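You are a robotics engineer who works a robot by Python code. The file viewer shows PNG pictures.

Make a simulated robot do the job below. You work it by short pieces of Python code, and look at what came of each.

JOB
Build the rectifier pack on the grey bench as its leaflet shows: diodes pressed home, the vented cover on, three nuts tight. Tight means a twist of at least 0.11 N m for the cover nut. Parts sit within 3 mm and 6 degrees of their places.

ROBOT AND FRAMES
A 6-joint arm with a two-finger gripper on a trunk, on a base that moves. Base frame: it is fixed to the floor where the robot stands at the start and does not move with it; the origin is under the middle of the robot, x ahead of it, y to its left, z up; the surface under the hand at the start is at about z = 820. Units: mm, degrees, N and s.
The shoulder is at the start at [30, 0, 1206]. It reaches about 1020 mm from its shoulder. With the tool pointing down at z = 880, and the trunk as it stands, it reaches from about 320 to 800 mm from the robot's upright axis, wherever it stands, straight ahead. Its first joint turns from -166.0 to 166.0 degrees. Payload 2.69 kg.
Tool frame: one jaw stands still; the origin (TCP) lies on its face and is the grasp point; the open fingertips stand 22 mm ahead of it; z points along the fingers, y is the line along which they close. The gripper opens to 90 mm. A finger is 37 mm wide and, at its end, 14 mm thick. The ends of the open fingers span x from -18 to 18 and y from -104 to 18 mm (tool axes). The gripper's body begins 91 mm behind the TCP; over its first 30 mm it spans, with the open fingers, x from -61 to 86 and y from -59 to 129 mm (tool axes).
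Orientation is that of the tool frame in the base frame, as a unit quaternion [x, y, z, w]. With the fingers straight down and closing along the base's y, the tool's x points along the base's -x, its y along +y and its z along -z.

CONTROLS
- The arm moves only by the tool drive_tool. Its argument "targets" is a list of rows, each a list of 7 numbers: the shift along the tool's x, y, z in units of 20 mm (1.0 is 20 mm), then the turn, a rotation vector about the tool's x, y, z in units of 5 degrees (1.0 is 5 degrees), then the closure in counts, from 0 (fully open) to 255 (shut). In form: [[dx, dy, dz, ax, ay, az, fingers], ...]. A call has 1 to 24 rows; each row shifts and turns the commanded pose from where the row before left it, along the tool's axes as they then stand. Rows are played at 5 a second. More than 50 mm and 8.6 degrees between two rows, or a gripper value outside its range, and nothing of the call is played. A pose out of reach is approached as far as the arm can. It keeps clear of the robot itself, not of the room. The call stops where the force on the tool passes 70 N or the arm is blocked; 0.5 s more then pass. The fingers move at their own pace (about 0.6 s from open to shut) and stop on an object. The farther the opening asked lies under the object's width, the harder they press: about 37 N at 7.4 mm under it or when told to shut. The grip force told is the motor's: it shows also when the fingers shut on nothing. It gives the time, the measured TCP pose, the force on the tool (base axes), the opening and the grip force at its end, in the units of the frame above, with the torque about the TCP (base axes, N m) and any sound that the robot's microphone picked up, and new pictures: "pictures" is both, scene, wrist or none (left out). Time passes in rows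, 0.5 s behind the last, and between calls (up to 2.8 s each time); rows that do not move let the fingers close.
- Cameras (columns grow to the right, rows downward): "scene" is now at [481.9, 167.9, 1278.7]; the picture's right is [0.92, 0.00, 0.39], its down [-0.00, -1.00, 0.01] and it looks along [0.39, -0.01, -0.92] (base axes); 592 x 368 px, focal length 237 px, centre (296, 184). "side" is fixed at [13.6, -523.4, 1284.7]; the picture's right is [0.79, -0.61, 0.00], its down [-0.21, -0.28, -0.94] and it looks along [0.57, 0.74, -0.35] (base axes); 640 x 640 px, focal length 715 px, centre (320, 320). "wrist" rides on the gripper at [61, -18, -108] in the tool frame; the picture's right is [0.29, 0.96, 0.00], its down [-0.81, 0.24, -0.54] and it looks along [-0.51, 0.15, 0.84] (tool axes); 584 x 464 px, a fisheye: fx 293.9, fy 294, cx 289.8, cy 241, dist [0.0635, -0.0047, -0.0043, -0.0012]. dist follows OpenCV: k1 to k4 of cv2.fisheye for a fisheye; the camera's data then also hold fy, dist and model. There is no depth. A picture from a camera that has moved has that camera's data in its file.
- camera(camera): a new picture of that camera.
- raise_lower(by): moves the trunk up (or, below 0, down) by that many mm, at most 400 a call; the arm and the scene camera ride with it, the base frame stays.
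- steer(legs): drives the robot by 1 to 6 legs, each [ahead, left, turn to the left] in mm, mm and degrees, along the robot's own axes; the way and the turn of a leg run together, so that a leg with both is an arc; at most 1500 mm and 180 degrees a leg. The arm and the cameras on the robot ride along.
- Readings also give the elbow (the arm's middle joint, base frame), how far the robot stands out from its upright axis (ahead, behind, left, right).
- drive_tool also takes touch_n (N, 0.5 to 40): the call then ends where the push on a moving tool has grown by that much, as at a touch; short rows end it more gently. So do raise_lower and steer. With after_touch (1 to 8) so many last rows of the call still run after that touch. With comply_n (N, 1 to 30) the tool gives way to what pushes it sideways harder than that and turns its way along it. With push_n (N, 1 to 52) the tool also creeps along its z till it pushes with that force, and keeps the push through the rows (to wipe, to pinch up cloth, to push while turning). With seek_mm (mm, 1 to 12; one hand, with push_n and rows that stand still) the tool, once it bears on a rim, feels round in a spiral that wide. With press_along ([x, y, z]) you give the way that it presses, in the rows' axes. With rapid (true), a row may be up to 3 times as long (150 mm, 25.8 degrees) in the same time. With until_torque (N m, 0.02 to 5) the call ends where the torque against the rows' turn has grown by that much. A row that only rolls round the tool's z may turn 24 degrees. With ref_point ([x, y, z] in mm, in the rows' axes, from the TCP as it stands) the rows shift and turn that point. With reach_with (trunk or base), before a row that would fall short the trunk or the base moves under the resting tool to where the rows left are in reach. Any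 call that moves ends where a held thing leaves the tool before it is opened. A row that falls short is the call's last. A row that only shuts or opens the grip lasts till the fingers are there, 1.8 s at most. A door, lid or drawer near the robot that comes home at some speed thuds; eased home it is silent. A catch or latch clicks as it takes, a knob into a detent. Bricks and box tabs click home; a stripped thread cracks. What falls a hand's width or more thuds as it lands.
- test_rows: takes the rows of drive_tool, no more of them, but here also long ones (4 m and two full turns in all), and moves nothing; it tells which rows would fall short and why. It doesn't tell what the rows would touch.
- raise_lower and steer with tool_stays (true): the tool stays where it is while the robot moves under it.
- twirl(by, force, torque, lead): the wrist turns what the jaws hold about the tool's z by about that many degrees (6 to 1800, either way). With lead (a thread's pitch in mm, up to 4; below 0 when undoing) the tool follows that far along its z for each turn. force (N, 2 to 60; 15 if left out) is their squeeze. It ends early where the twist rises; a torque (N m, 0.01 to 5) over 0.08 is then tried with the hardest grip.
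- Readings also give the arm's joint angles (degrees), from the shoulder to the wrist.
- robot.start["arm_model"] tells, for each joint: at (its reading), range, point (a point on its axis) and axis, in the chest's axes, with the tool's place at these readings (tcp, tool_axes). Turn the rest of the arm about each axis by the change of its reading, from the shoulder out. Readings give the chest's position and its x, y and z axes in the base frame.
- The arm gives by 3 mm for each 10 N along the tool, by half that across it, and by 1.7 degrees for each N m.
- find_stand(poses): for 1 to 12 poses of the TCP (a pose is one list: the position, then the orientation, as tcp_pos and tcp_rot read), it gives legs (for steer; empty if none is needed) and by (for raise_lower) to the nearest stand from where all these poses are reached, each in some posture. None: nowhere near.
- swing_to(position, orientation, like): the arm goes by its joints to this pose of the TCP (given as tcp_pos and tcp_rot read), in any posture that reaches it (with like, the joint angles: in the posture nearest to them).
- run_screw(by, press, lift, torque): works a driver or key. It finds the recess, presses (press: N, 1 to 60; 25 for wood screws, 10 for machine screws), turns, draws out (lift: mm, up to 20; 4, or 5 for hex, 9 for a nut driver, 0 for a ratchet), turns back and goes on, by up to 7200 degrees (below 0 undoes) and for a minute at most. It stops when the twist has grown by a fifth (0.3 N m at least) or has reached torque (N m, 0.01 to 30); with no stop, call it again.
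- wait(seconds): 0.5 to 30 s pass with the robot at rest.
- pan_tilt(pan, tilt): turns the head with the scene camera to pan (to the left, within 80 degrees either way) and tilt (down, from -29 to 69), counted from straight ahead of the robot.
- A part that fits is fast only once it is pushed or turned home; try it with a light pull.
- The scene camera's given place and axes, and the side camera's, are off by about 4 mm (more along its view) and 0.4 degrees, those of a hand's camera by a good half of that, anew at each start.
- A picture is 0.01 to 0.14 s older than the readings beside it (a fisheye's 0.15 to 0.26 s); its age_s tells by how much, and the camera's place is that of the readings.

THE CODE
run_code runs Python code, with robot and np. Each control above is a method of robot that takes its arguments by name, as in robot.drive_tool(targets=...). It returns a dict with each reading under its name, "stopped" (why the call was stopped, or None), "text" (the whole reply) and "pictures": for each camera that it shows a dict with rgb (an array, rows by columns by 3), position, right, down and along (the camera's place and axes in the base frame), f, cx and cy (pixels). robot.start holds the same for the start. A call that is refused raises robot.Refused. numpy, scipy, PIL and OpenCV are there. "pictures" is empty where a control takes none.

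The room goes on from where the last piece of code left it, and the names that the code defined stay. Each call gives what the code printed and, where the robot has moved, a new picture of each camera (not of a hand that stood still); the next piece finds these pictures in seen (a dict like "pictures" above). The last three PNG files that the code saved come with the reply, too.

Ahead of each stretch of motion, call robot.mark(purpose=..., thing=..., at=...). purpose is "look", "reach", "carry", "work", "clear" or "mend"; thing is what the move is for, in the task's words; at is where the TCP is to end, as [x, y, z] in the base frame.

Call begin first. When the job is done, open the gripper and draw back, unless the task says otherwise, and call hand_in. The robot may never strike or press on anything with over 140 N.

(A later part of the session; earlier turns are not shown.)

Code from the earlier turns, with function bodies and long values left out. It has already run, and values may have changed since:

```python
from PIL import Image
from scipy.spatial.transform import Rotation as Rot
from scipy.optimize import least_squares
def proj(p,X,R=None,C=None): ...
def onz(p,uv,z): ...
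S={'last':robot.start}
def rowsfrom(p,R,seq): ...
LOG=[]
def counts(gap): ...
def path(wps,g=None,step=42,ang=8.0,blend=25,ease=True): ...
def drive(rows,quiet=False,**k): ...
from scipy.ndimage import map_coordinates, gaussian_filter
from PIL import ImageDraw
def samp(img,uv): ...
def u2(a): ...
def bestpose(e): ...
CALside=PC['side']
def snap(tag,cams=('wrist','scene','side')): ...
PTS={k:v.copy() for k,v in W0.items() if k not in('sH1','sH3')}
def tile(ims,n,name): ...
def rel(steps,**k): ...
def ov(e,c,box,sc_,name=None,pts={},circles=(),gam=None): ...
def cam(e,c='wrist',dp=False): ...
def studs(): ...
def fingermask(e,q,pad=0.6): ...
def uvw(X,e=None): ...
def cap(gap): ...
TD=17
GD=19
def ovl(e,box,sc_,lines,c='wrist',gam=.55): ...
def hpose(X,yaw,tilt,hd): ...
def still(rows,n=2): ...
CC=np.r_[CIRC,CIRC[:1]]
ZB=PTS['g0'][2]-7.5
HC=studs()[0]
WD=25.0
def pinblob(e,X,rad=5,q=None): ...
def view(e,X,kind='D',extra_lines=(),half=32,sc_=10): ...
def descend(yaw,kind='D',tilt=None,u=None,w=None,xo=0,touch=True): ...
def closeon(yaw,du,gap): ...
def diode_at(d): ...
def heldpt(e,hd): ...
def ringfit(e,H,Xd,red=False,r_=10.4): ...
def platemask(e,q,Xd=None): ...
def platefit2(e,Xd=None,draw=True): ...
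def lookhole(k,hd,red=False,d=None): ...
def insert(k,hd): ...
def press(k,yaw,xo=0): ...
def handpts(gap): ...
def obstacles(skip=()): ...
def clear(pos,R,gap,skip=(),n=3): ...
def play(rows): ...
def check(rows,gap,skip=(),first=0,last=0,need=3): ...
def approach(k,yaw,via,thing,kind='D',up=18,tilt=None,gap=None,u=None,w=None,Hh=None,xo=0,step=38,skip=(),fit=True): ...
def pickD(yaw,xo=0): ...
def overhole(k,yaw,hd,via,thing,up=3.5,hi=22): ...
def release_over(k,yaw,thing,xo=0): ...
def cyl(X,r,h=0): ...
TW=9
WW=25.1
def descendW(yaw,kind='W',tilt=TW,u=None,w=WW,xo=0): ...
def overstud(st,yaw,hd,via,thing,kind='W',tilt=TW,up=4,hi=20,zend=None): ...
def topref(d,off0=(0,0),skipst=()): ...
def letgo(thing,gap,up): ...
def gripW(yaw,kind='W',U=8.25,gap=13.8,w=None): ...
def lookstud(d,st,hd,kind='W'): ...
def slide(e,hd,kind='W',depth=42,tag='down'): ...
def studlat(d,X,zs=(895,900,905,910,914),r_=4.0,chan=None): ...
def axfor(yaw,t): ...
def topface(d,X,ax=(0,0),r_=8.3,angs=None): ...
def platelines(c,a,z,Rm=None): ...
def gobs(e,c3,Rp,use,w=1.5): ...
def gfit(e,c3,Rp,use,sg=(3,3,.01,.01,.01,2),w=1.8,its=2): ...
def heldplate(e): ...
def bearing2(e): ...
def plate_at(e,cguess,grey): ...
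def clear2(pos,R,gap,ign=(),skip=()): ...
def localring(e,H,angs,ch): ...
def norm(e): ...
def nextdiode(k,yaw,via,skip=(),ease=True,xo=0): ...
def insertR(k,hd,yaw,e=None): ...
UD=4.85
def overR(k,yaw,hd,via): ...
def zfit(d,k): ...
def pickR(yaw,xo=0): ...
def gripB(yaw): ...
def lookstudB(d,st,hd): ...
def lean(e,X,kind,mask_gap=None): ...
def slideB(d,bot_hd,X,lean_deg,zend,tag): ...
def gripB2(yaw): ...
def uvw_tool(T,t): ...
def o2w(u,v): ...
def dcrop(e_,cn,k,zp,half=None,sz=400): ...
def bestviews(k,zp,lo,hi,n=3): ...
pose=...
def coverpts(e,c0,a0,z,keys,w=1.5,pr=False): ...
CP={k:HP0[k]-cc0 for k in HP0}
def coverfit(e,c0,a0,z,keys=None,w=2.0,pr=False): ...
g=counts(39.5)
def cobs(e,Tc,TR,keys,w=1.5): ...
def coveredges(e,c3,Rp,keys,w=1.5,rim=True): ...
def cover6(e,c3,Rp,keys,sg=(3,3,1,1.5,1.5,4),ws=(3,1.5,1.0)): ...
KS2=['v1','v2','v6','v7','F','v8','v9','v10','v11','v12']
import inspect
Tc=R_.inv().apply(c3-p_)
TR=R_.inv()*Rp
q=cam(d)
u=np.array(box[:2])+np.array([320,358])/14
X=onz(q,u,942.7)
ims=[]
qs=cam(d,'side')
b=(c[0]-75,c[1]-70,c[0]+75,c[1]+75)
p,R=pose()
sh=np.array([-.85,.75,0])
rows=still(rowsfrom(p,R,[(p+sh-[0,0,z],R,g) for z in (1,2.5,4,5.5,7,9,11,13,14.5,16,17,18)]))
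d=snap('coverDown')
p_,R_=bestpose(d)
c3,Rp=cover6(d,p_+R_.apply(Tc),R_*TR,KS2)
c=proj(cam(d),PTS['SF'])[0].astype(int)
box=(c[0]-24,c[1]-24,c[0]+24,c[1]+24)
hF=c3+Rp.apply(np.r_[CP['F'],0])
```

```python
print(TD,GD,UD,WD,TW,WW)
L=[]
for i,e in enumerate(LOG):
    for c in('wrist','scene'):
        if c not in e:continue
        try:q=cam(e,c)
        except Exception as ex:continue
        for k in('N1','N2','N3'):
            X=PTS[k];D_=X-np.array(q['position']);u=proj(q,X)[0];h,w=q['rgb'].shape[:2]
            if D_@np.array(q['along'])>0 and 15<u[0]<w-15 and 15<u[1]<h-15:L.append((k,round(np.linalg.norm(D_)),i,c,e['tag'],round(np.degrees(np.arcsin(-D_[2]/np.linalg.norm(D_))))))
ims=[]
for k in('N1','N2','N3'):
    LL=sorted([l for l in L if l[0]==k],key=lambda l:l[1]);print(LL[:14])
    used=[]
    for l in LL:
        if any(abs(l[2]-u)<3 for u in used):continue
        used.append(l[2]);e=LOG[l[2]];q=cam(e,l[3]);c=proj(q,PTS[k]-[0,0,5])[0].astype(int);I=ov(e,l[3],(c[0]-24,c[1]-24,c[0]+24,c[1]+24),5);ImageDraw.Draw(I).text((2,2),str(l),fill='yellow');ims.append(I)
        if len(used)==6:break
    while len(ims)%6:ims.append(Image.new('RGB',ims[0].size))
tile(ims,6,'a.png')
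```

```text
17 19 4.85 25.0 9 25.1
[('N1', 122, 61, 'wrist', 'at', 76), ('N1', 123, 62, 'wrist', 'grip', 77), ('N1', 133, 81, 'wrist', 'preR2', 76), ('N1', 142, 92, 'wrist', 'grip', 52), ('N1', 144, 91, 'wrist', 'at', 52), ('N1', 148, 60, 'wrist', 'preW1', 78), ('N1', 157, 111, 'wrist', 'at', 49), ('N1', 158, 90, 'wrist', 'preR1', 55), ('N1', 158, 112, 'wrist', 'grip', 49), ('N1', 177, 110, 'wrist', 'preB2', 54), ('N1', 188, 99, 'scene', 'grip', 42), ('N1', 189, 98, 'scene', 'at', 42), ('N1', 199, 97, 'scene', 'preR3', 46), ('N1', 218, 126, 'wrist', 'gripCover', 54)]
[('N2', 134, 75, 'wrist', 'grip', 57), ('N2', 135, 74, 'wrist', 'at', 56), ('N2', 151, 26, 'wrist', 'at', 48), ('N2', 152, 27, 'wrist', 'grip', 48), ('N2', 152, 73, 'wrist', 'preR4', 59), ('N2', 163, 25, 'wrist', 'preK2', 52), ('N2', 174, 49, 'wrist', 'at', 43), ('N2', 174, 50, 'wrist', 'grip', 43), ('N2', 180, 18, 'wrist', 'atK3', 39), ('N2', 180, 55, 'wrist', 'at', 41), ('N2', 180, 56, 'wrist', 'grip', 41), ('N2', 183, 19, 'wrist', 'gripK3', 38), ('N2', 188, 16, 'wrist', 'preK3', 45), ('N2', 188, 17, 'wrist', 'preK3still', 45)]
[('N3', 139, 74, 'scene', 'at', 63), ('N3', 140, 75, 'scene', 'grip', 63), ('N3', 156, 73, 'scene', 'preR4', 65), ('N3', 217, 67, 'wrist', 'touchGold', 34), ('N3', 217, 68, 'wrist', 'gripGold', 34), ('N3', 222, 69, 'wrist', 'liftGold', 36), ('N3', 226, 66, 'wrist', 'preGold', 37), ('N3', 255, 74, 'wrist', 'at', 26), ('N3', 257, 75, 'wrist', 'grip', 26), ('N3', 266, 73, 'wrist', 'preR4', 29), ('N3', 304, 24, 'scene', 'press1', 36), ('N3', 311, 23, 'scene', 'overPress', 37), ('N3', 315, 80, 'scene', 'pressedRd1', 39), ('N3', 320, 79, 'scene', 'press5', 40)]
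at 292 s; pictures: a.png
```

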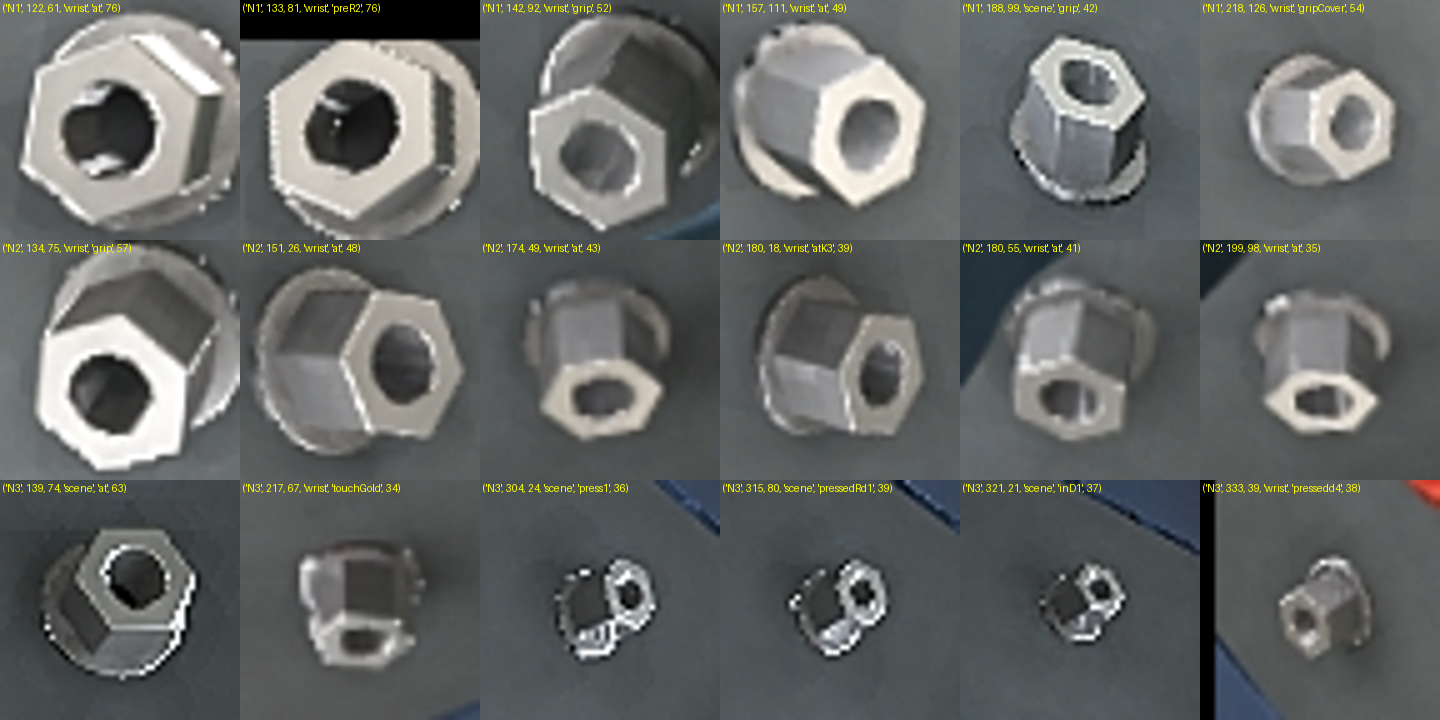

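```python
def hexpts(X,th,af):  # th = direction of a flat's normal
    return np.array([np.array(X,float)+af/2/np.cos(np.radians(30))*u2(th+30+60*i) for i in range(7)])
def hexfit(e,X,th=None,af=14.0,c='wrist',free=(0,1,2),mask=False,ws=(1.6,.9,.6),bore=3.7,verbose=True):
    q=cam(e,c);img=q['rgb'].astype(float);X=np.array(X,float);m=fingermask(e,q,0.9) if mask else np.zeros(img.shape[:2],np.uint8)
    G=np.sqrt(sum((gaussian_filter(img[...,k],.7,order=o))**2 for k in range(3) for o in((0,1),(1,0))))
    def vis(P):
        U=np.clip(proj(q,P).astype(int),0,[img.shape[1]-1,img.shape[0]-1]);return m[U[:,1],U[:,0]]==0
    def outline(X,th,af):
        n=np.repeat([u2(th+60*i) for i in range(6)],7,0);t=np.cross([0,0,1.],n);s=np.tile(np.linspace(-.21,.21,7),6)[:,None]*af
        return X+n*af/2+t*s,n
    if th is None:
        best=(-1,)
        for t0 in np.arange(0,60,4.):
            P0=np.r_[outline(X,t0,af)[0],X+bore*CC[::2]]
            for dx in np.arange(-2.4,2.5,.4):
                for dy in np.arange(-2.4,2.5,.4):
                    P=P0+[dx,dy,0];U=proj(q,P);Ui=np.clip(U.astype(int),0,[img.shape[1]-1,img.shape[0]-1]);s_=np.sqrt(G[Ui[:,1],Ui[:,0]])*(m[Ui[:,1],Ui[:,0]]==0)
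                    if s_.sum()>best[0]:best=(s_.sum(),t0,dx,dy)
        th=best[1];X=X+[best[2],best[3],0];ws=ws[1:]
    v=np.array([X[0],X[1],th,af,bore]);free=list(free)
    for w in ws:
        Xc=np.r_[v[:2],X[2]];P,n=outline(Xc,v[2],v[3]);nb=np.array([u2(a) for a in range(0,360,15)]);P=np.r_[P,Xc+v[4]*nb];n=np.r_[n,nb];idx=np.r_[np.repeat(np.arange(6),7),-np.ones(24,int)]
        ts=np.arange(-w,w+.001,.04);V=samp(img,proj(q,(P[:,None]+ts[None,:,None]*n[:,None]).reshape(-1,3))).reshape(len(P),len(ts),3)
        g_=np.linalg.norm(np.gradient(gaussian_filter(V,(0,4,0),mode='nearest'),axis=1),axis=2);j=g_.argmax(1);E=P+ts[j][:,None]*n;ok=(j>1)&(j<len(ts)-2)&vis(E)&vis(E+.5*n)&(g_.max(1)>.8)
        E=E[ok];ii=idx[ok];v0=v.copy()
        def f(x):
            vv=v.copy();vv[free]=x;D_=E[:,:2]-vv[:2];a=np.radians(vv[2]+60*ii)
            return np.r_[np.where(ii>=0,D_[:,0]*np.cos(a)+D_[:,1]*np.sin(a)-vv[3]/2,np.hypot(*D_.T)-vv[4]),.02*(x-v0[free])]
        o=least_squares(f,v[free],loss='cauchy',f_scale=.15);v[free]=o.x
    Xc=np.r_[v[:2],X[2]];cc=proj(q,Xc-[0,0,4])[0].astype(int)
    S['im']=ovl(e,(cc[0]-36,cc[1]-36,cc[0]+36,cc[1]+36),6,[hexpts(Xc,v[2],v[3]),Xc+v[4]*CC,Xc+FR*CC-[0,0,NH-FT]],c=c,gam=.8)
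    if verbose:print('hex',Xc,'th',round(v[2]%60,1),'af',round(v[3],2),'bore',round(v[4],2),'n',ok.sum(),'res',round(float(np.median(np.abs(o.fun))),2))
    return Xc,v[2]
FR,NH,FT=9.0,10.4,1.5
ims=[]
for k,i,c in[('N1',61,'wrist'),('N1',92,'wrist'),('N1',111,'wrist'),('N1',99,'scene'),('N2',75,'wrist'),('N2',26,'wrist'),('N3',74,'scene'),('N3',73,'scene'),('N1',126,'wrist')]:
    print(k,i,end=' ');hexfit(LOG[i],PTS[k],c=c,af=13.6,free=(0,1,2,3,4));ims.append(S['im'])
tile(ims,3,'a.png')
```

```text
N1 61 hex [522.77 -77.6  827.64] th 55.0 af 12.81 bore 3.66 n 66 res 0.08
N1 92 hex [521.9  -77.41 827.64] th 54.6 af 12.69 bore 3.56 n 66 res 0.06
N1 111 hex [523.04 -77.59 827.64] th 55.5 af 12.85 bore 3.69 n 66 res 0.07
N1 99 hex [522.13 -78.63 827.64] th 55.9 af 12.84 bore 3.65 n 66 res 0.07
N2 75 hex [626.99 192.27 827.66] th 32.3 af 12.88 bore 3.64 n 66 res 0.06
N2 26 hex [626.66 192.32 827.66] th 32.1 af 12.93 bore 3.63 n 66 res 0.06
N3 74 hex [650.36 432.65 827.65] th 42.4 af 12.82 bore 3.58 n 66 res 0.08
N3 73 hex [650.61 432.66 827.65] th 45.1 af 12.97 bore 3.57 n 66 res 0.07
N1 126 hex [522.   -78.05 827.64] th 54.4 af 12.89 bore 3.67 n 66 res 0.07
at 292 s; pictures: a.png
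```

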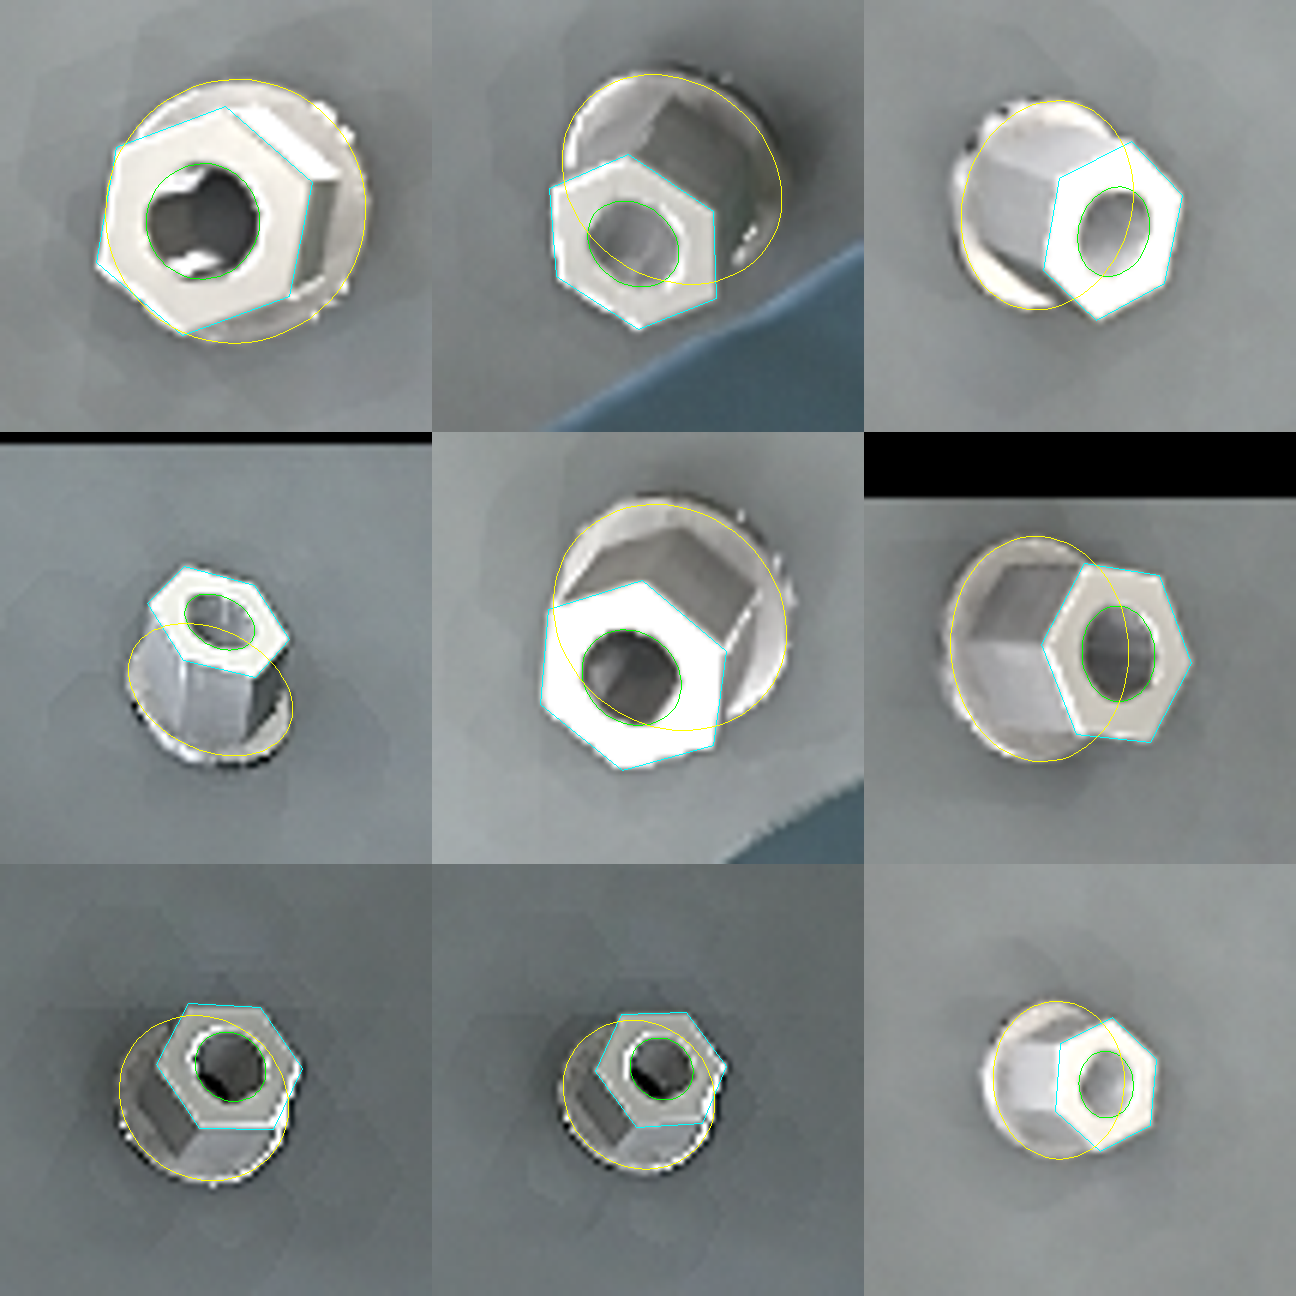

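```python
ims=[]
for k,i,c in[('N2',26,'wrist'),('N2',18,'wrist'),('N1',111,'wrist'),('N2',98,'wrist')]:
    e=LOG[i];Xc,th=hexfit(e,PTS[k],c=c,af=12.9,bore=3.65,free=(0,1,2,3,4));cc=proj(cam(e,c),Xc-[0,0,5])[0].astype(int);bx=(cc[0]-26,cc[1]-26,cc[0]+26,cc[1]+26)
    ims+=[ovl(e,bx,7,[],gam=.8),ovl(e,bx,7,[hexpts(Xc-[0,0,9.5],th,12.9),Xc+9*CC-[0,0,11.2]],gam=.8)]
tile(ims,4,'a.png')
# finger pictures from the side camera
ims=[]
for tag,i in[('at',61),('at',91),('at',111),('at',98),('at',81),('at',117)]:
    e=LOG[i];p,R=bestpose(e);qs=cam(e,'side');cc=proj(qs,p+R.apply([0,-5,8]))[0].astype(int);bx=(cc[0]-36,cc[1]-40,cc[0]+36,cc[1]+32)
    F=np.array([(17,0,-20),(17,0,25),(-17,0,25),(-17,0,-20)],float);F2=F+[0,14,0]
    ims.append(ovl(e,bx,6,[p+R.apply(F),p+R.apply(F2)],c='side',gam=.7))
tile(ims,3,'b.png')
```

```text
hex [626.66 192.32 827.66] th 32.2 af 12.92 bore 3.63 n 66 res 0.06
hex [626.72 192.57 827.66] th 30.8 af 12.98 bore 3.61 n 66 res 0.05
hex [523.03 -77.59 827.64] th 55.5 af 12.84 bore 3.69 n 66 res 0.07
hex [625.14 192.35 827.66] th 29.5 af 12.68 bore 3.89 n 66 res 0.12
at 292 s; pictures: a.png, b.png
```

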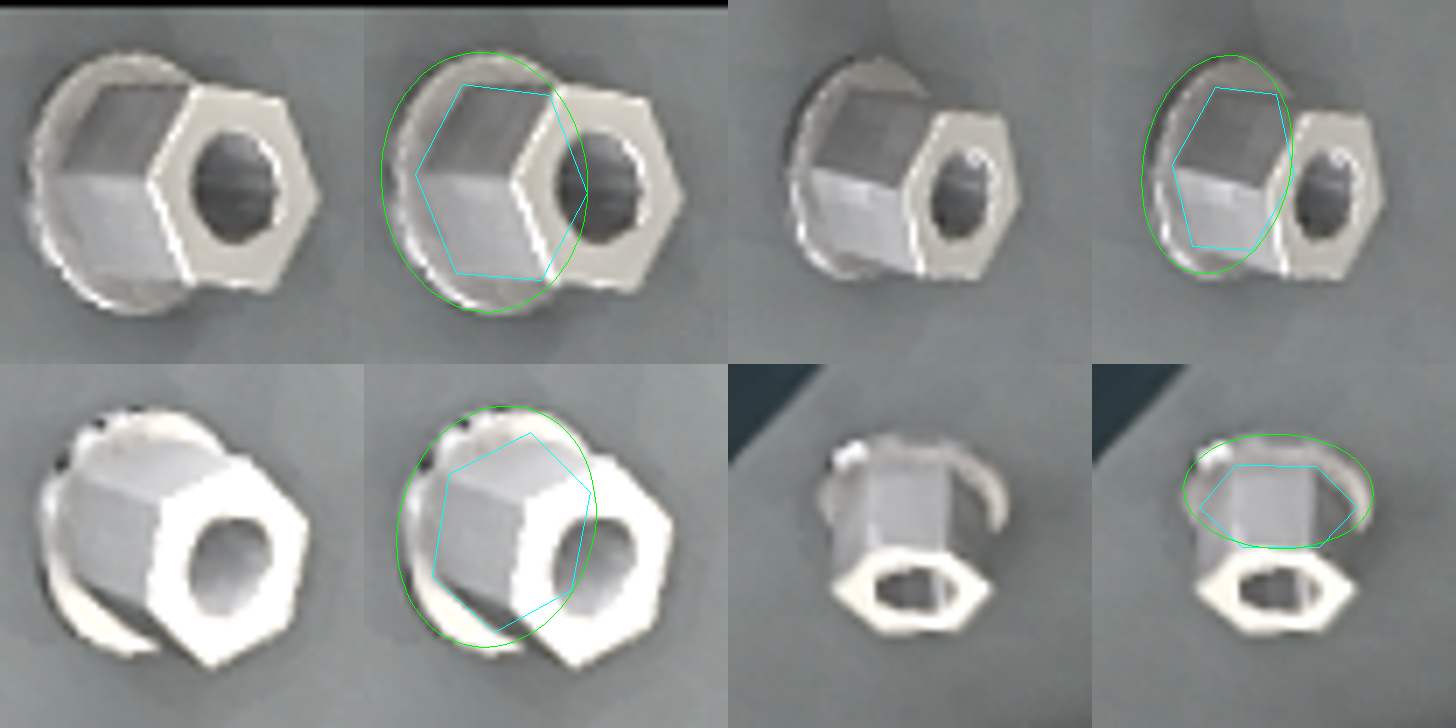

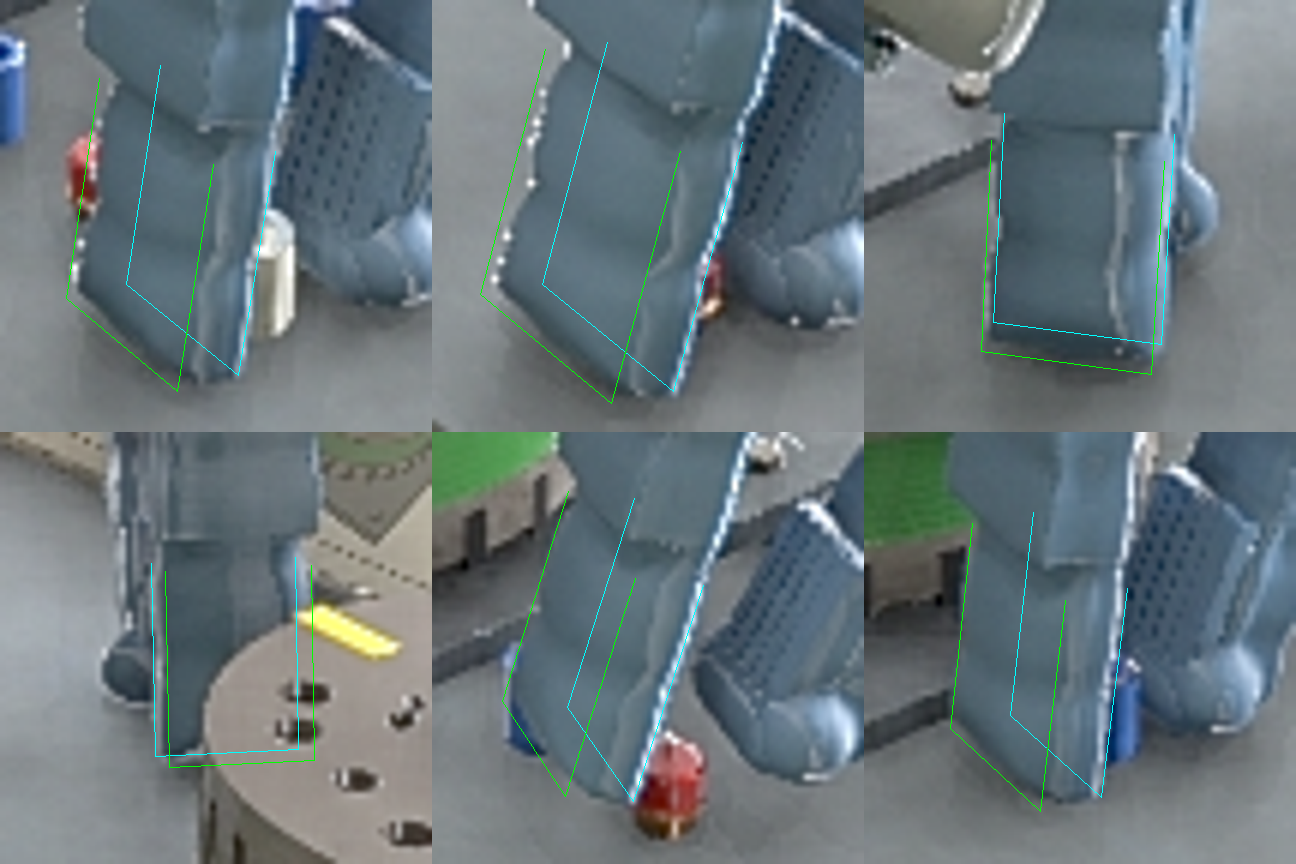

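```python
AM=robot.start['arm_model'];JI=[0,1,3,4,5,6];AX=[np.array(AM['axis'][i])/np.linalg.norm(AM['axis'][i]) for i in JI];PT=[np.array(AM['point'][i],float) for i in JI];A0=np.array(AM['at'])[JI];RNG=np.array(AM['range'])[JI]
R0_=Rot.from_matrix(np.array(AM['tool_axes']).T)
def fk(q,dz=0,dx=0):
    p=np.array(AM['tcp'],float);R=R0_
    for i in range(5,-1,-1):
        Q=Rot.from_rotvec(AX[i]*np.radians(q[i]-A0[i]));p=PT[i]+Q.apply(p-PT[i]);R=Q*R
    C=Rot.from_matrix(np.array(S['last']['chest axes']).T);return np.array(S['last']['chest position'])+[dx,0,dz]+C.apply(p),C*R
def ik(p,R,q0,dz=0,dx=0):
    def f(q):
        a,B=fk(q,dz,dx);return np.r_[a-p,200*(B*R.inv()).as_rotvec(),1e-3*(q-q0)]
    return least_squares(f,q0,method='lm').x
qn=np.array(S['last']['joint angles'])[JI];a,B=fk(qn);print(a,S['last']['tcp_pos'],np.degrees((B*pose()[1].inv()).magnitude()))
NH=10.3;AF=12.9;ZCV=934.0
def nuthd(t,h):  # u,w of the nut's top centre when its top edge is h above the fixed tip
    t_=np.radians(t);return np.array([0,-25*np.sin(t_)+h*np.tan(t_)+.9/np.cos(t_)+AF/2,25*np.cos(t_)-h])
for k in list(S['more']):
    if not k.startswith('tray'):del S['more'][k]
S['more']['cov']=(HC,75,879,ZCV);S['more']['knob']=(HC,22.4,ZCV,946.2)
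TN=18;hd=nuthd(TN,9.3);print(hd)
def knobclear(pos,R,gap):
    return [c for c in clear(pos,R,gap,(),80) if c[1]=='knob'][0][0]
rad=np.degrees(np.arctan2(*(PTS['SF'][:2]-HC)[::-1]))
for ph in range(0,181,10):
    out=[]
    for top,rise,bk,gap in[(NH,0,0,12.3),(NH,0,1,16),(NH,4,1.5,16),(NH+8,0,0,12.3)]:
        yaw=rad+ph+90;p_,R_=hpose(np.r_[PTS['SF'][:2],ZCV+top+rise],yaw,TN,hd+[0,bk,0]);out.append(knobclear(p_,R_,gap))
    print(ph,out)
for st in('SF','SR','SL'):
  for dz in(0,-150):
    q=np.array([5,27,135,0,19,0.]);print(st,dz,'radial yaw',round(np.degrees(np.arctan2(*(PTS[st][:2]-HC)[::-1]))+90));T={}
    for ys in(range(30,200,30),range(0,-200,-30)):
        q=np.array([5,27,135,0,19,0.])
        for y in np.arange(30 if ys[0]==0 else 30,ys[-1]+np.sign(ys[-1]),np.sign(ys[-1])*10):
            p_,R_=hpose(np.r_[PTS[st][:2],ZCV+NH],y,TN,hd);q=ik(p_,R_,q,dz)
            if y in ys:T[int(y)]=q.round().astype(int).tolist()
    print(' '.join(f'{y}:{T[y][2:]}' for y in sorted(T)))
```

```text
[480.44 149.59 964.39] [481.7, 148.0, 961.3] 0.24051676312330353
[ 0.    2.69 14.48]
0 [3.7, 2.7, 2.2, 3.9]
10 [3.0, 2.0, 1.5, 3.2]
20 [0.7, -0.3, -0.8, 1.3]
30 [-1.4, -2.3, -2.8, 0.6]
40 [-1.5, -2.2, -2.5, 0.5]
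50 [0.4, 0.0, -0.1, 1.2]
60 [3.8, 3.8, 3.8, 4.0]
70 [7.5, 7.5, 7.5, 7.5]
80 [9.7, 9.7, 9.7, 9.7]
90 [9.4, 10.5, 10.3, 10.9]
100 [5.9, 6.4, 6.4, 8.0]
110 [2.8, 2.9, 2.9, 5.0]
120 [0.1, -0.4, 0.1, 2.8]
130 [-1.9, -2.8, -1.0, 0.8]
140 [-4.3, -5.2, -4.5, -0.4]
150 [-5.9, -5.7, -5.9, -0.4]
160 [-5.9, -5.7, -5.9, -0.4]
170 [-5.3, -5.6, -5.9, -0.4]
180 [-4.6, -5.6, -5.3, -0.4]
SF 0 radial yaw 103
-180:[127, 318, 28, -136] -150:[133, 295, 18, -143] -120:[138, 253, 10, -133] -90:[139, 165, 6, -80] -60:[137, 92, 12, -41] -30:[132, 57, 21, -38] 0:[125, 37, 30, -47] 30:[120, 22, 38, -60] 60:[116, 10, 44, -76] 90:[115, -2, 45, -92] 120:[117, -13, 42, -109] 150:[121, -26, 36, -124] 180:[127, -42, 28, -136]
SF -150 radial yaw 103
-180:[124, -25, 46, 204] -150:[130, -29, 35, 178] -120:[134, -23, 24, 140] -90:[136, 5, 20, 81] -60:[133, 26, 27, 27] -30:[128, 29, 38, -6] 0:[122, 23, 49, -30] 30:[117, 16, 57, -52] 60:[113, 7, 62, -72] 90:[112, -1, 64, -93] 120:[114, -10, 61, -113] 150:[118, -18, 55, -134] 180:[124, -25, 46, -156]
SR 0 radial yaw -15
-180:[138, 302, 21, -127] -150:[143, 264, 15, -120] -120:[147, 209, 12, -101] -90:[147, 153, 12, -80] -60:[144, 98, 14, -60] -30:[138, 59, 21, -53] 0:[132, 36, 29, -58] 30:[127, 19, 35, -69] 60:[124, 6, 39, -82] 90:[124, -6, 39, -97] 120:[127, -19, 36, -111] 150:[132, -35, 29, -122] 180:[138, -58, 21, -127]
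SR -150 radial yaw -15
-180:[134, -28, 41, 199] -150:[140, -30, 30, 170] -120:[143, -17, 20, 125] -90:[143, 16, 20, 58] -60:[140, 30, 30, 11] -30:[135, 28, 40, -18] 0:[129, 22, 50, -40] 30:[124, 13, 56, -60] 60:[121, 5, 60, -80] 90:[121, -4, 60, -99] 120:[124, -13, 57, -119] 150:[128, -21, 50, -139] 180:[134, -28, 41, -161]
SL 0 radial yaw 199
-180:[137, 313, 24, -123] -150:[143, 281, 17, -121] -120:[148, 233, 14, -105] -90:[150, 181, 14, -90] -60:[148, 130, 14, -76] -30:[143, 81, 17, -60] 0:[137, 48, 24, -57] 30:[132, 28, 31, -64] 60:[128, 13, 36, -76] 90:[127, 0, 38, -90] 120:[128, -13, 36, -103] 150:[132, -27, 31, -115] 180:[137, -47, 24, -123]
SL -150 radial yaw 199
-180:[134, -25, 45, 211] -150:[139, -31, 35, 187] -120:[144, -27, 25, 152] -90:[146, -1, 18, 92] -60:[144, 27, 24, 31] -30:[140, 31, 35, -5] 0:[134, 25, 45, -30] 30:[129, 18, 53, -51] 60:[125, 9, 58, -70] 90:[123, 0, 60, -89] 120:[125, -9, 58, -109] 150:[128, -17, 53, -128] 180:[134, -25, 45, -149]
at 292 s; pictures: none, as the robot has not moved
```

```python
e=d;p,R=bestpose(e);bx=(285,160,385,270)
ln=lambda x,y:p+R.apply([(x,y,z) for z in np.arange(-25,25.1,2.5)])
I=ovl(e,bx,9,[ln(17,0),ln(17,14),ln(17,10),ln(17,7)],gam=.8);D=ImageDraw.Draw(I)
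for z in range(-25,26,5):
    u=(proj(cam(e),p+R.apply([17,14,z]))[0]-bx[:2])*9;D.ellipse([u[0]-3,u[1]-3,u[0]+3,u[1]+3],fill='red');D.text((u[0]+6,u[1]),str(z),fill='white')
I.save('a.png')
ims=[]
for i in (3,4,7,53,67,74,125):
    e=LOG[i];p,R=bestpose(e);qs=cam(e,'side');cc=proj(qs,p+R.apply([0,-5,8]))[0].astype(int);bx=(cc[0]-30,cc[1]-34,cc[0]+30,cc[1]+26)
    F=np.array([(17,0,-20),(17,0,25),(-17,0,25),(-17,0,-20)],float);F2=F+[0,14,0];v=R.inv().apply(p-np.array(qs['position']));print(i,e['tag'],(v/np.linalg.norm(v)).round(2))
    ims.append(ovl(e,bx,6,[p+R.apply(F),p+R.apply(F2)],c='side',gam=.7))
tile(ims,4,'b.png')
print([(i,e['tag'],np.round(v/np.linalg.norm(v),2).tolist()) for i,e in enumerate(LOG) if 'side' in e for v in [e['R'].inv().apply(e['p']-np.array(CALside['position']))] if abs(v[1])/np.linalg.norm(v)<.3])
```

```text
3 preGrey [0.06 0.87 0.48]
4 touchGrey [0.06 0.87 0.49]
7 lightGrip [0.06 0.88 0.47]
53 letSL [-0.33 -0.91  0.24]
67 touchGold [-0.9   0.15  0.42]
74 at [-0.68  0.47  0.56]
125 atCover [-0.81 -0.45  0.37]
[(12, 'overStuds', [-0.93, 0.07, 0.36]), (13, 'nearStuds', [-0.93, 0.07, 0.37]), (14, 'onStuds', [-0.92, 0.07, 0.38]), (15, 'released', [-0.92, 0.07, 0.38]), (28, 'overd2', [-0.9, -0.27, 0.33]), (29, 'overd2', [-0.9, -0.27, 0.34]), (30, 'overPressd2', [-0.9, -0.18, 0.39]), (31, 'pressedd2', [-0.9, -0.18, 0.39]), (66, 'preGold', [-0.9, 0.15, 0.41]), (67, 'touchGold', [-0.9, 0.14, 0.42]), (68, 'gripGold', [-0.9, 0.15, 0.42]), (69, 'liftGold', [-0.9, 0.15, 0.41]), (70, 'goldOverStuds', [-0.92, 0.08, 0.37]), (71, 'goldOnStuds', [-0.92, 0.09, 0.38]), (72, 'goldReleased', [-0.92, 0.08, 0.38]), (88, 'overPressd2', [-0.91, -0.22, 0.36]), (89, 'pressedd2', [-0.9, -0.22, 0.36]), (122, 'overPress2', [-0.91, -0.21, 0.36]), (123, 'pressed2', [-0.91,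 -0.21, 0.36])]
at 292 s; pictures: a.png, b.png
```

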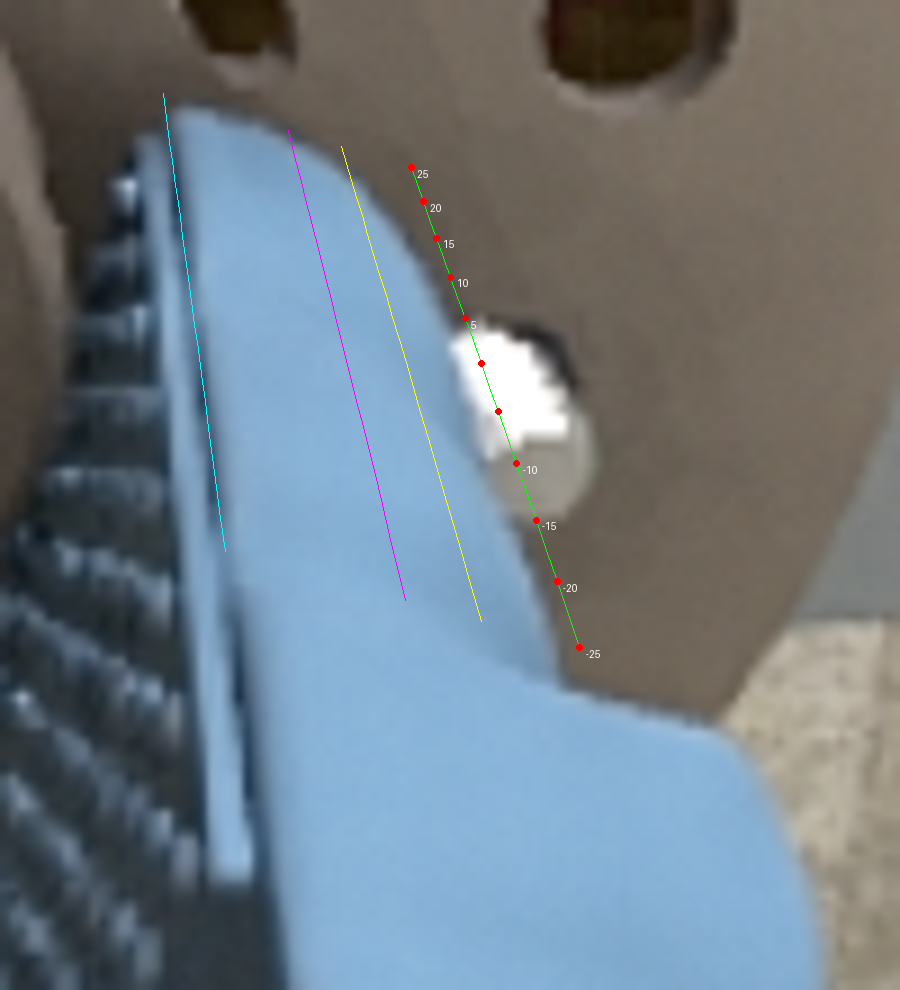

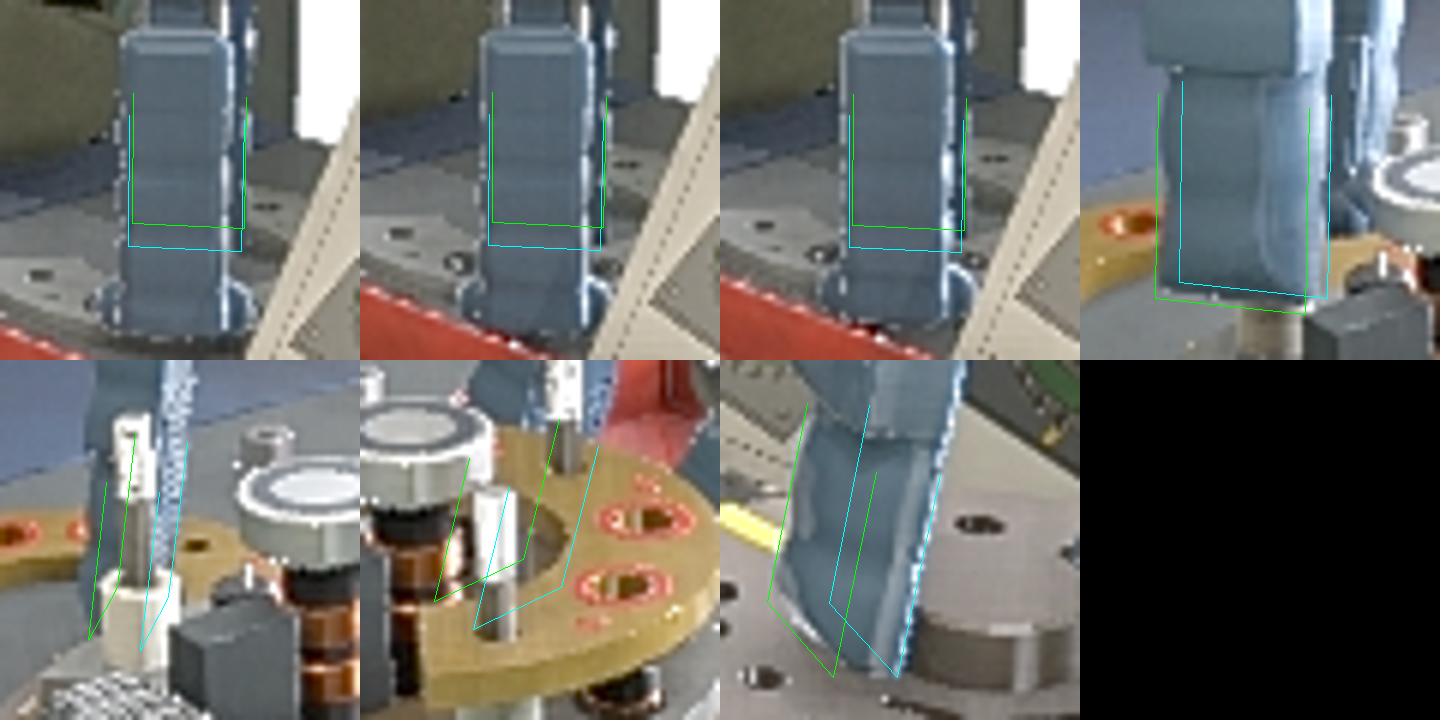

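```python
ims=[]
for i in (12,15,28,30,69,70,88,122):
    e=LOG[i];p,R=bestpose(e);qs=cam(e,'side');cc=proj(qs,p+R.apply([0,-5,8]))[0].astype(int);bx=(cc[0]-30,cc[1]-34,cc[0]+30,cc[1]+26)
    F=np.array([(17,0,-20),(17,0,25),(17,14,25),(17,14,-20)],float);F2=F-[34,0,0]
    ims.append(ovl(e,bx,6,[p+R.apply(F),p+R.apply(F2)],c='side',gam=.6))
tile(ims,4,'b.png')
```

```text
at 292 s; pictures: b.png
```

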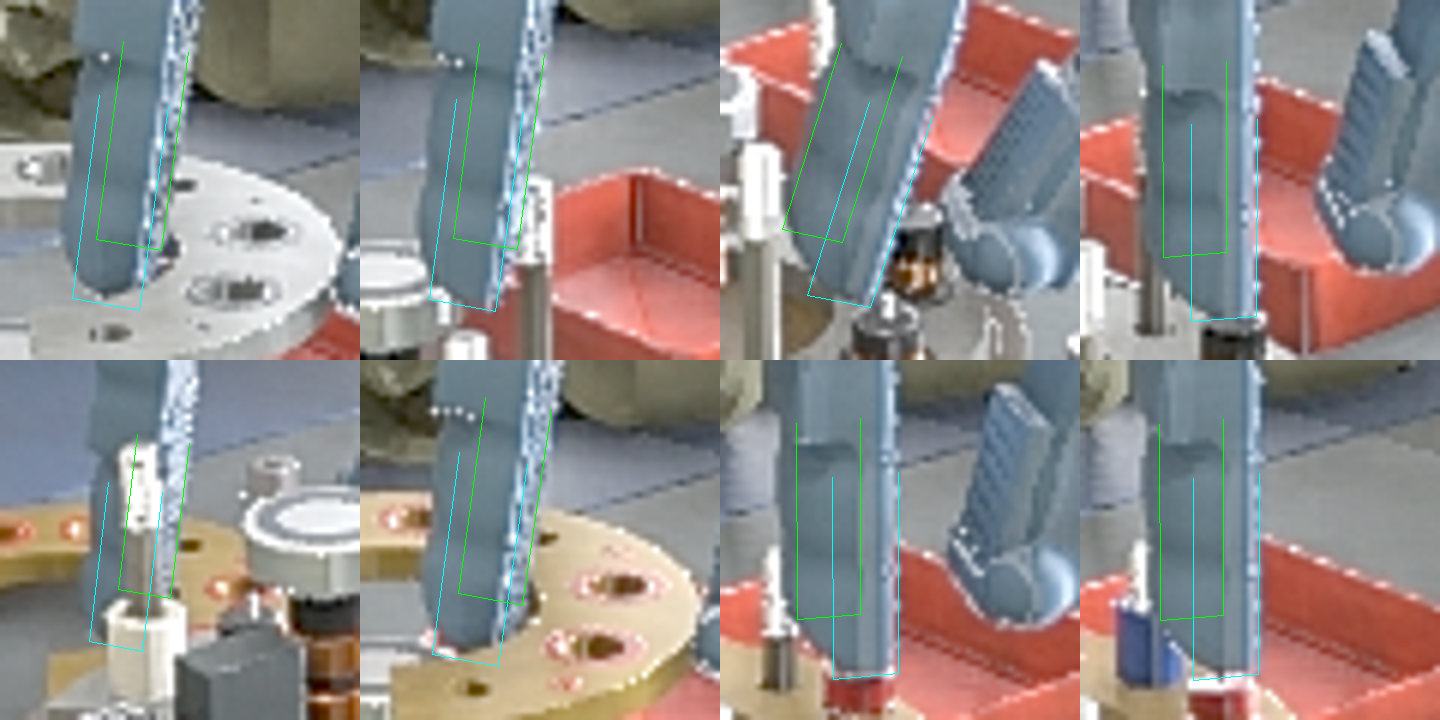

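```python
TN=17.5;GN=16.5;WN=25.1;hdN=nuthd(TN,10.0);print(hdN)
def handpts(gap):
    P=[]
    for z in np.arange(-91,25.1,2.0).tolist()+[25]:
        T=24 if z<-25 else np.interp(z,[-25,14,19,22,25],[17.7,17.7,15.5,12.5,6]);Tc_=24 if z<-25 else np.interp(z,[-25,10,15,20,24,25],[13,13,12,10.3,7,4])
        for x in np.linspace(-17,17,13):P+=[(x,-.9 if z<22 else 0,z),(x,np.interp(abs(x),[0,10.7,17],[T,T,Tc_]),z)]
        for x in(-17.5,17.5):P+=[(x,y,z) for y in np.arange(0,Tc_-1,3)]
    c=cap(gap)+[0,0,2];pv=np.array([0,-47.5,-81.3]);ax=(c-pv)/np.linalg.norm(c-pv);nn=np.array([0,-ax[2],ax[1]]);nn=nn if nn[1]<0 else -nn
    sp=np.random.RandomState(0).randn(400,3);sp/=np.linalg.norm(sp,axis=1)[:,None]
    for x in(-11.3,0,11.3):P+=list(c+[x,0,0]+10.5*sp)
    for l in np.arange(0,92.1,2.5):
        for x in np.linspace(-15,15,7):P+=[pv+ax*l+nn*(16 if l>60 else 22)+[x,0,0],pv+ax*l-nn*(10 if l>55 else 2)+[x,0,0]]
        for t in np.arange(-8,17,4):P+=[pv+ax*l+nn*t+[x,0,0] for x in(-15,15)]
    for x in np.arange(-28,29,7):
        for y in np.arange(-60,32,7):P+=[(x,y,-91),(x,y,-150)]
    for x in np.arange(45,87,7):
        for y in np.arange(-38,3,7):P+=[(x,y,-93),(x,y,-125)]
    for x in np.arange(-62,0,8):
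        for y in np.arange(90,140,8):P+=[(x,y,-68),(x,y,-110),(x,y,-150)]
    return np.array(P,float)
PTS['N1'][:2]=[522.6,-77.7];PTS['N2'][:2]=[626.8,192.3];PTS['N3'][:2]=[650.4,432.4]
yaw=182;pg,Rg=hpose(np.r_[PTS['N2'][:2],ZB],yaw,TN,(0,hdN[1]+1.3,WN));print(pg,clear(pg,Rg,GN,['N2'],4),ik(pg,Rg,qn).round())
p,R=pose();bk=-u2(161.3-90)*1.0
wp=[(p+bk+[0,0,38],R),(np.r_[pg[:2]-[10,0],p[2]+38],Rg),(pg+[0,0,42],Rg),(pg+[0,0,14],Rg)]
gf=lambda s:counts(50) if s<.22 else counts(GN)
rows=still(path(wp,gf,step=36,blend=24));print(robot.test_rows(targets=rows)['text'][:200])
for (a,B),rw in zip(play(rows),rows):print(a,round(90*(1-rw[6]/255)),clear(a,B,90*(1-rw[6]/255),['N2'],2))
```

```text
[ 0.    3.03 13.84]
[626.95 187.97 842.38] [(5.5, 'tray11'), (17.0, 'cov'), (25.1, 'tray8'), (27.2, 'tray10')] [  -6.   54.  108.  -44.   26. -136.]
every row is in reach
[481.59 147.43 983.53] 50 [(12.6, 'knob'), (19.6, 'SL')]
[ 500.07  152.64 1000.04] 50 [(29.0, 'knob'), (36.9, 'bearing')]
[ 534.5   163.05 1000.04] 16 [(29.9, 'knob'), (35.4, 'SF')]
[ 568.94  173.46 1000.04] 16 [(35.4, 'SF'), (41.6, 'cov')]
[602.5  183.58 999.04] 16 [(46.6, 'cov'), (54.7, 'SF')]
[618.78 187.96 978.28] 16 [(43.9, 'cov'), (61.8, 'SF')]
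[621.93 187.97 942.5 ] 16 [(41.8, 'cov'), (57.9, 'housing')]
[625.02 187.97 906.66] 16 [(44.9, 'cov'), (45.7, 'tray11')]
[626.95 187.97 870.77] 16 [(23.5, 'tray11'), (33.3, 'cov')]
[626.95 187.97 856.38] 16 [(12.5, 'tray11'), (22.2, 'cov')]
[626.95 187.97 856.38] 16 [(12.5, 'tray11'), (22.2, 'cov')]
[626.95 187.97 856.38] 16 [(12.5, 'tray11'), (22.2, 'cov')]
at 292 s; pictures: scene, wrist, side
```

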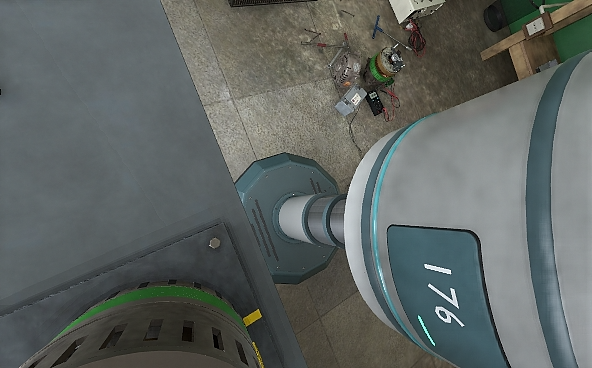

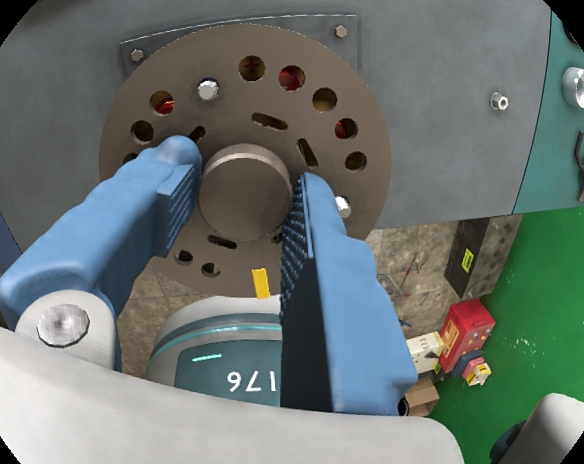

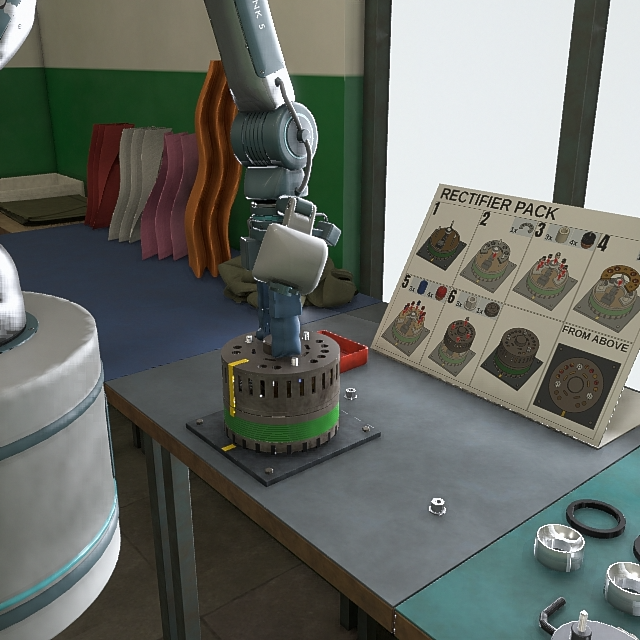

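```python
p,R=pose();g5=counts(50)
robot.mark(purpose='clear',thing='vented cover',at=[float(x) for x in p+bk+[0,0,38]])
r=rel([(0,0,0,g5),(0,0,0,g5),(*bk[:2],4,g5)],quiet=True);print(r['finger_gap'],r['contact_force'],r['stopped'])
assert r['finger_gap']>48 and not r['stopped']
robot.mark(purpose='reach',thing='nut',at=[float(x) for x in pg])
rows=still(path(wp,gf,step=36,blend=24));r=drive(rows)
d=snap('preN2');FR,FT=8.8,1.6
X,th=hexfit(d,PTS['N2'],th=32,af=12.9,bore=3.65,mask=True,ws=(2,1,.6));S['im'].save('a.png');print(uvw(X),'plan',(0,hdN[1]+1.3,WN+14-NH))
ovl(d,b,7,[np.r_[HC,934]+75*CC,np.r_[HC,879]+74.5*CC],c='side').save('b.png')
```

```text
50.2 [-0.8, 0.4, -0.5] None
{'stopped': None, 't': 296.4, 'tcp_pos': [628.5, 188.5, 857.9], 'tcp_rot': [0.988, 0.018, 0.003, 0.151], 'contact_force': [0.8, -0.3, 0.7], 'wrist_torque': [0.02, 0.01, 0.03], 'finger_gap': 17.1, 'grasp_force': 0.0, 'joint angles': [-5.5, 51.6, 0.0, 109.1, -42.2, 26.3, -137.3]}
['mean force: [0.11, -0.04, -0.1]', "joints allow a turn about the tool's z of: [310.0, -30.0]"]
hex [626.58 191.74 827.66] th 34.1 af 12.9 bore 3.65 n 38 res 0.11
[-1.74  4.65 29.99] plan (0, np.float64(4.3290191138097365), 28.8)
at 296 s; pictures: scene, wrist, side, a.png, b.png
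```

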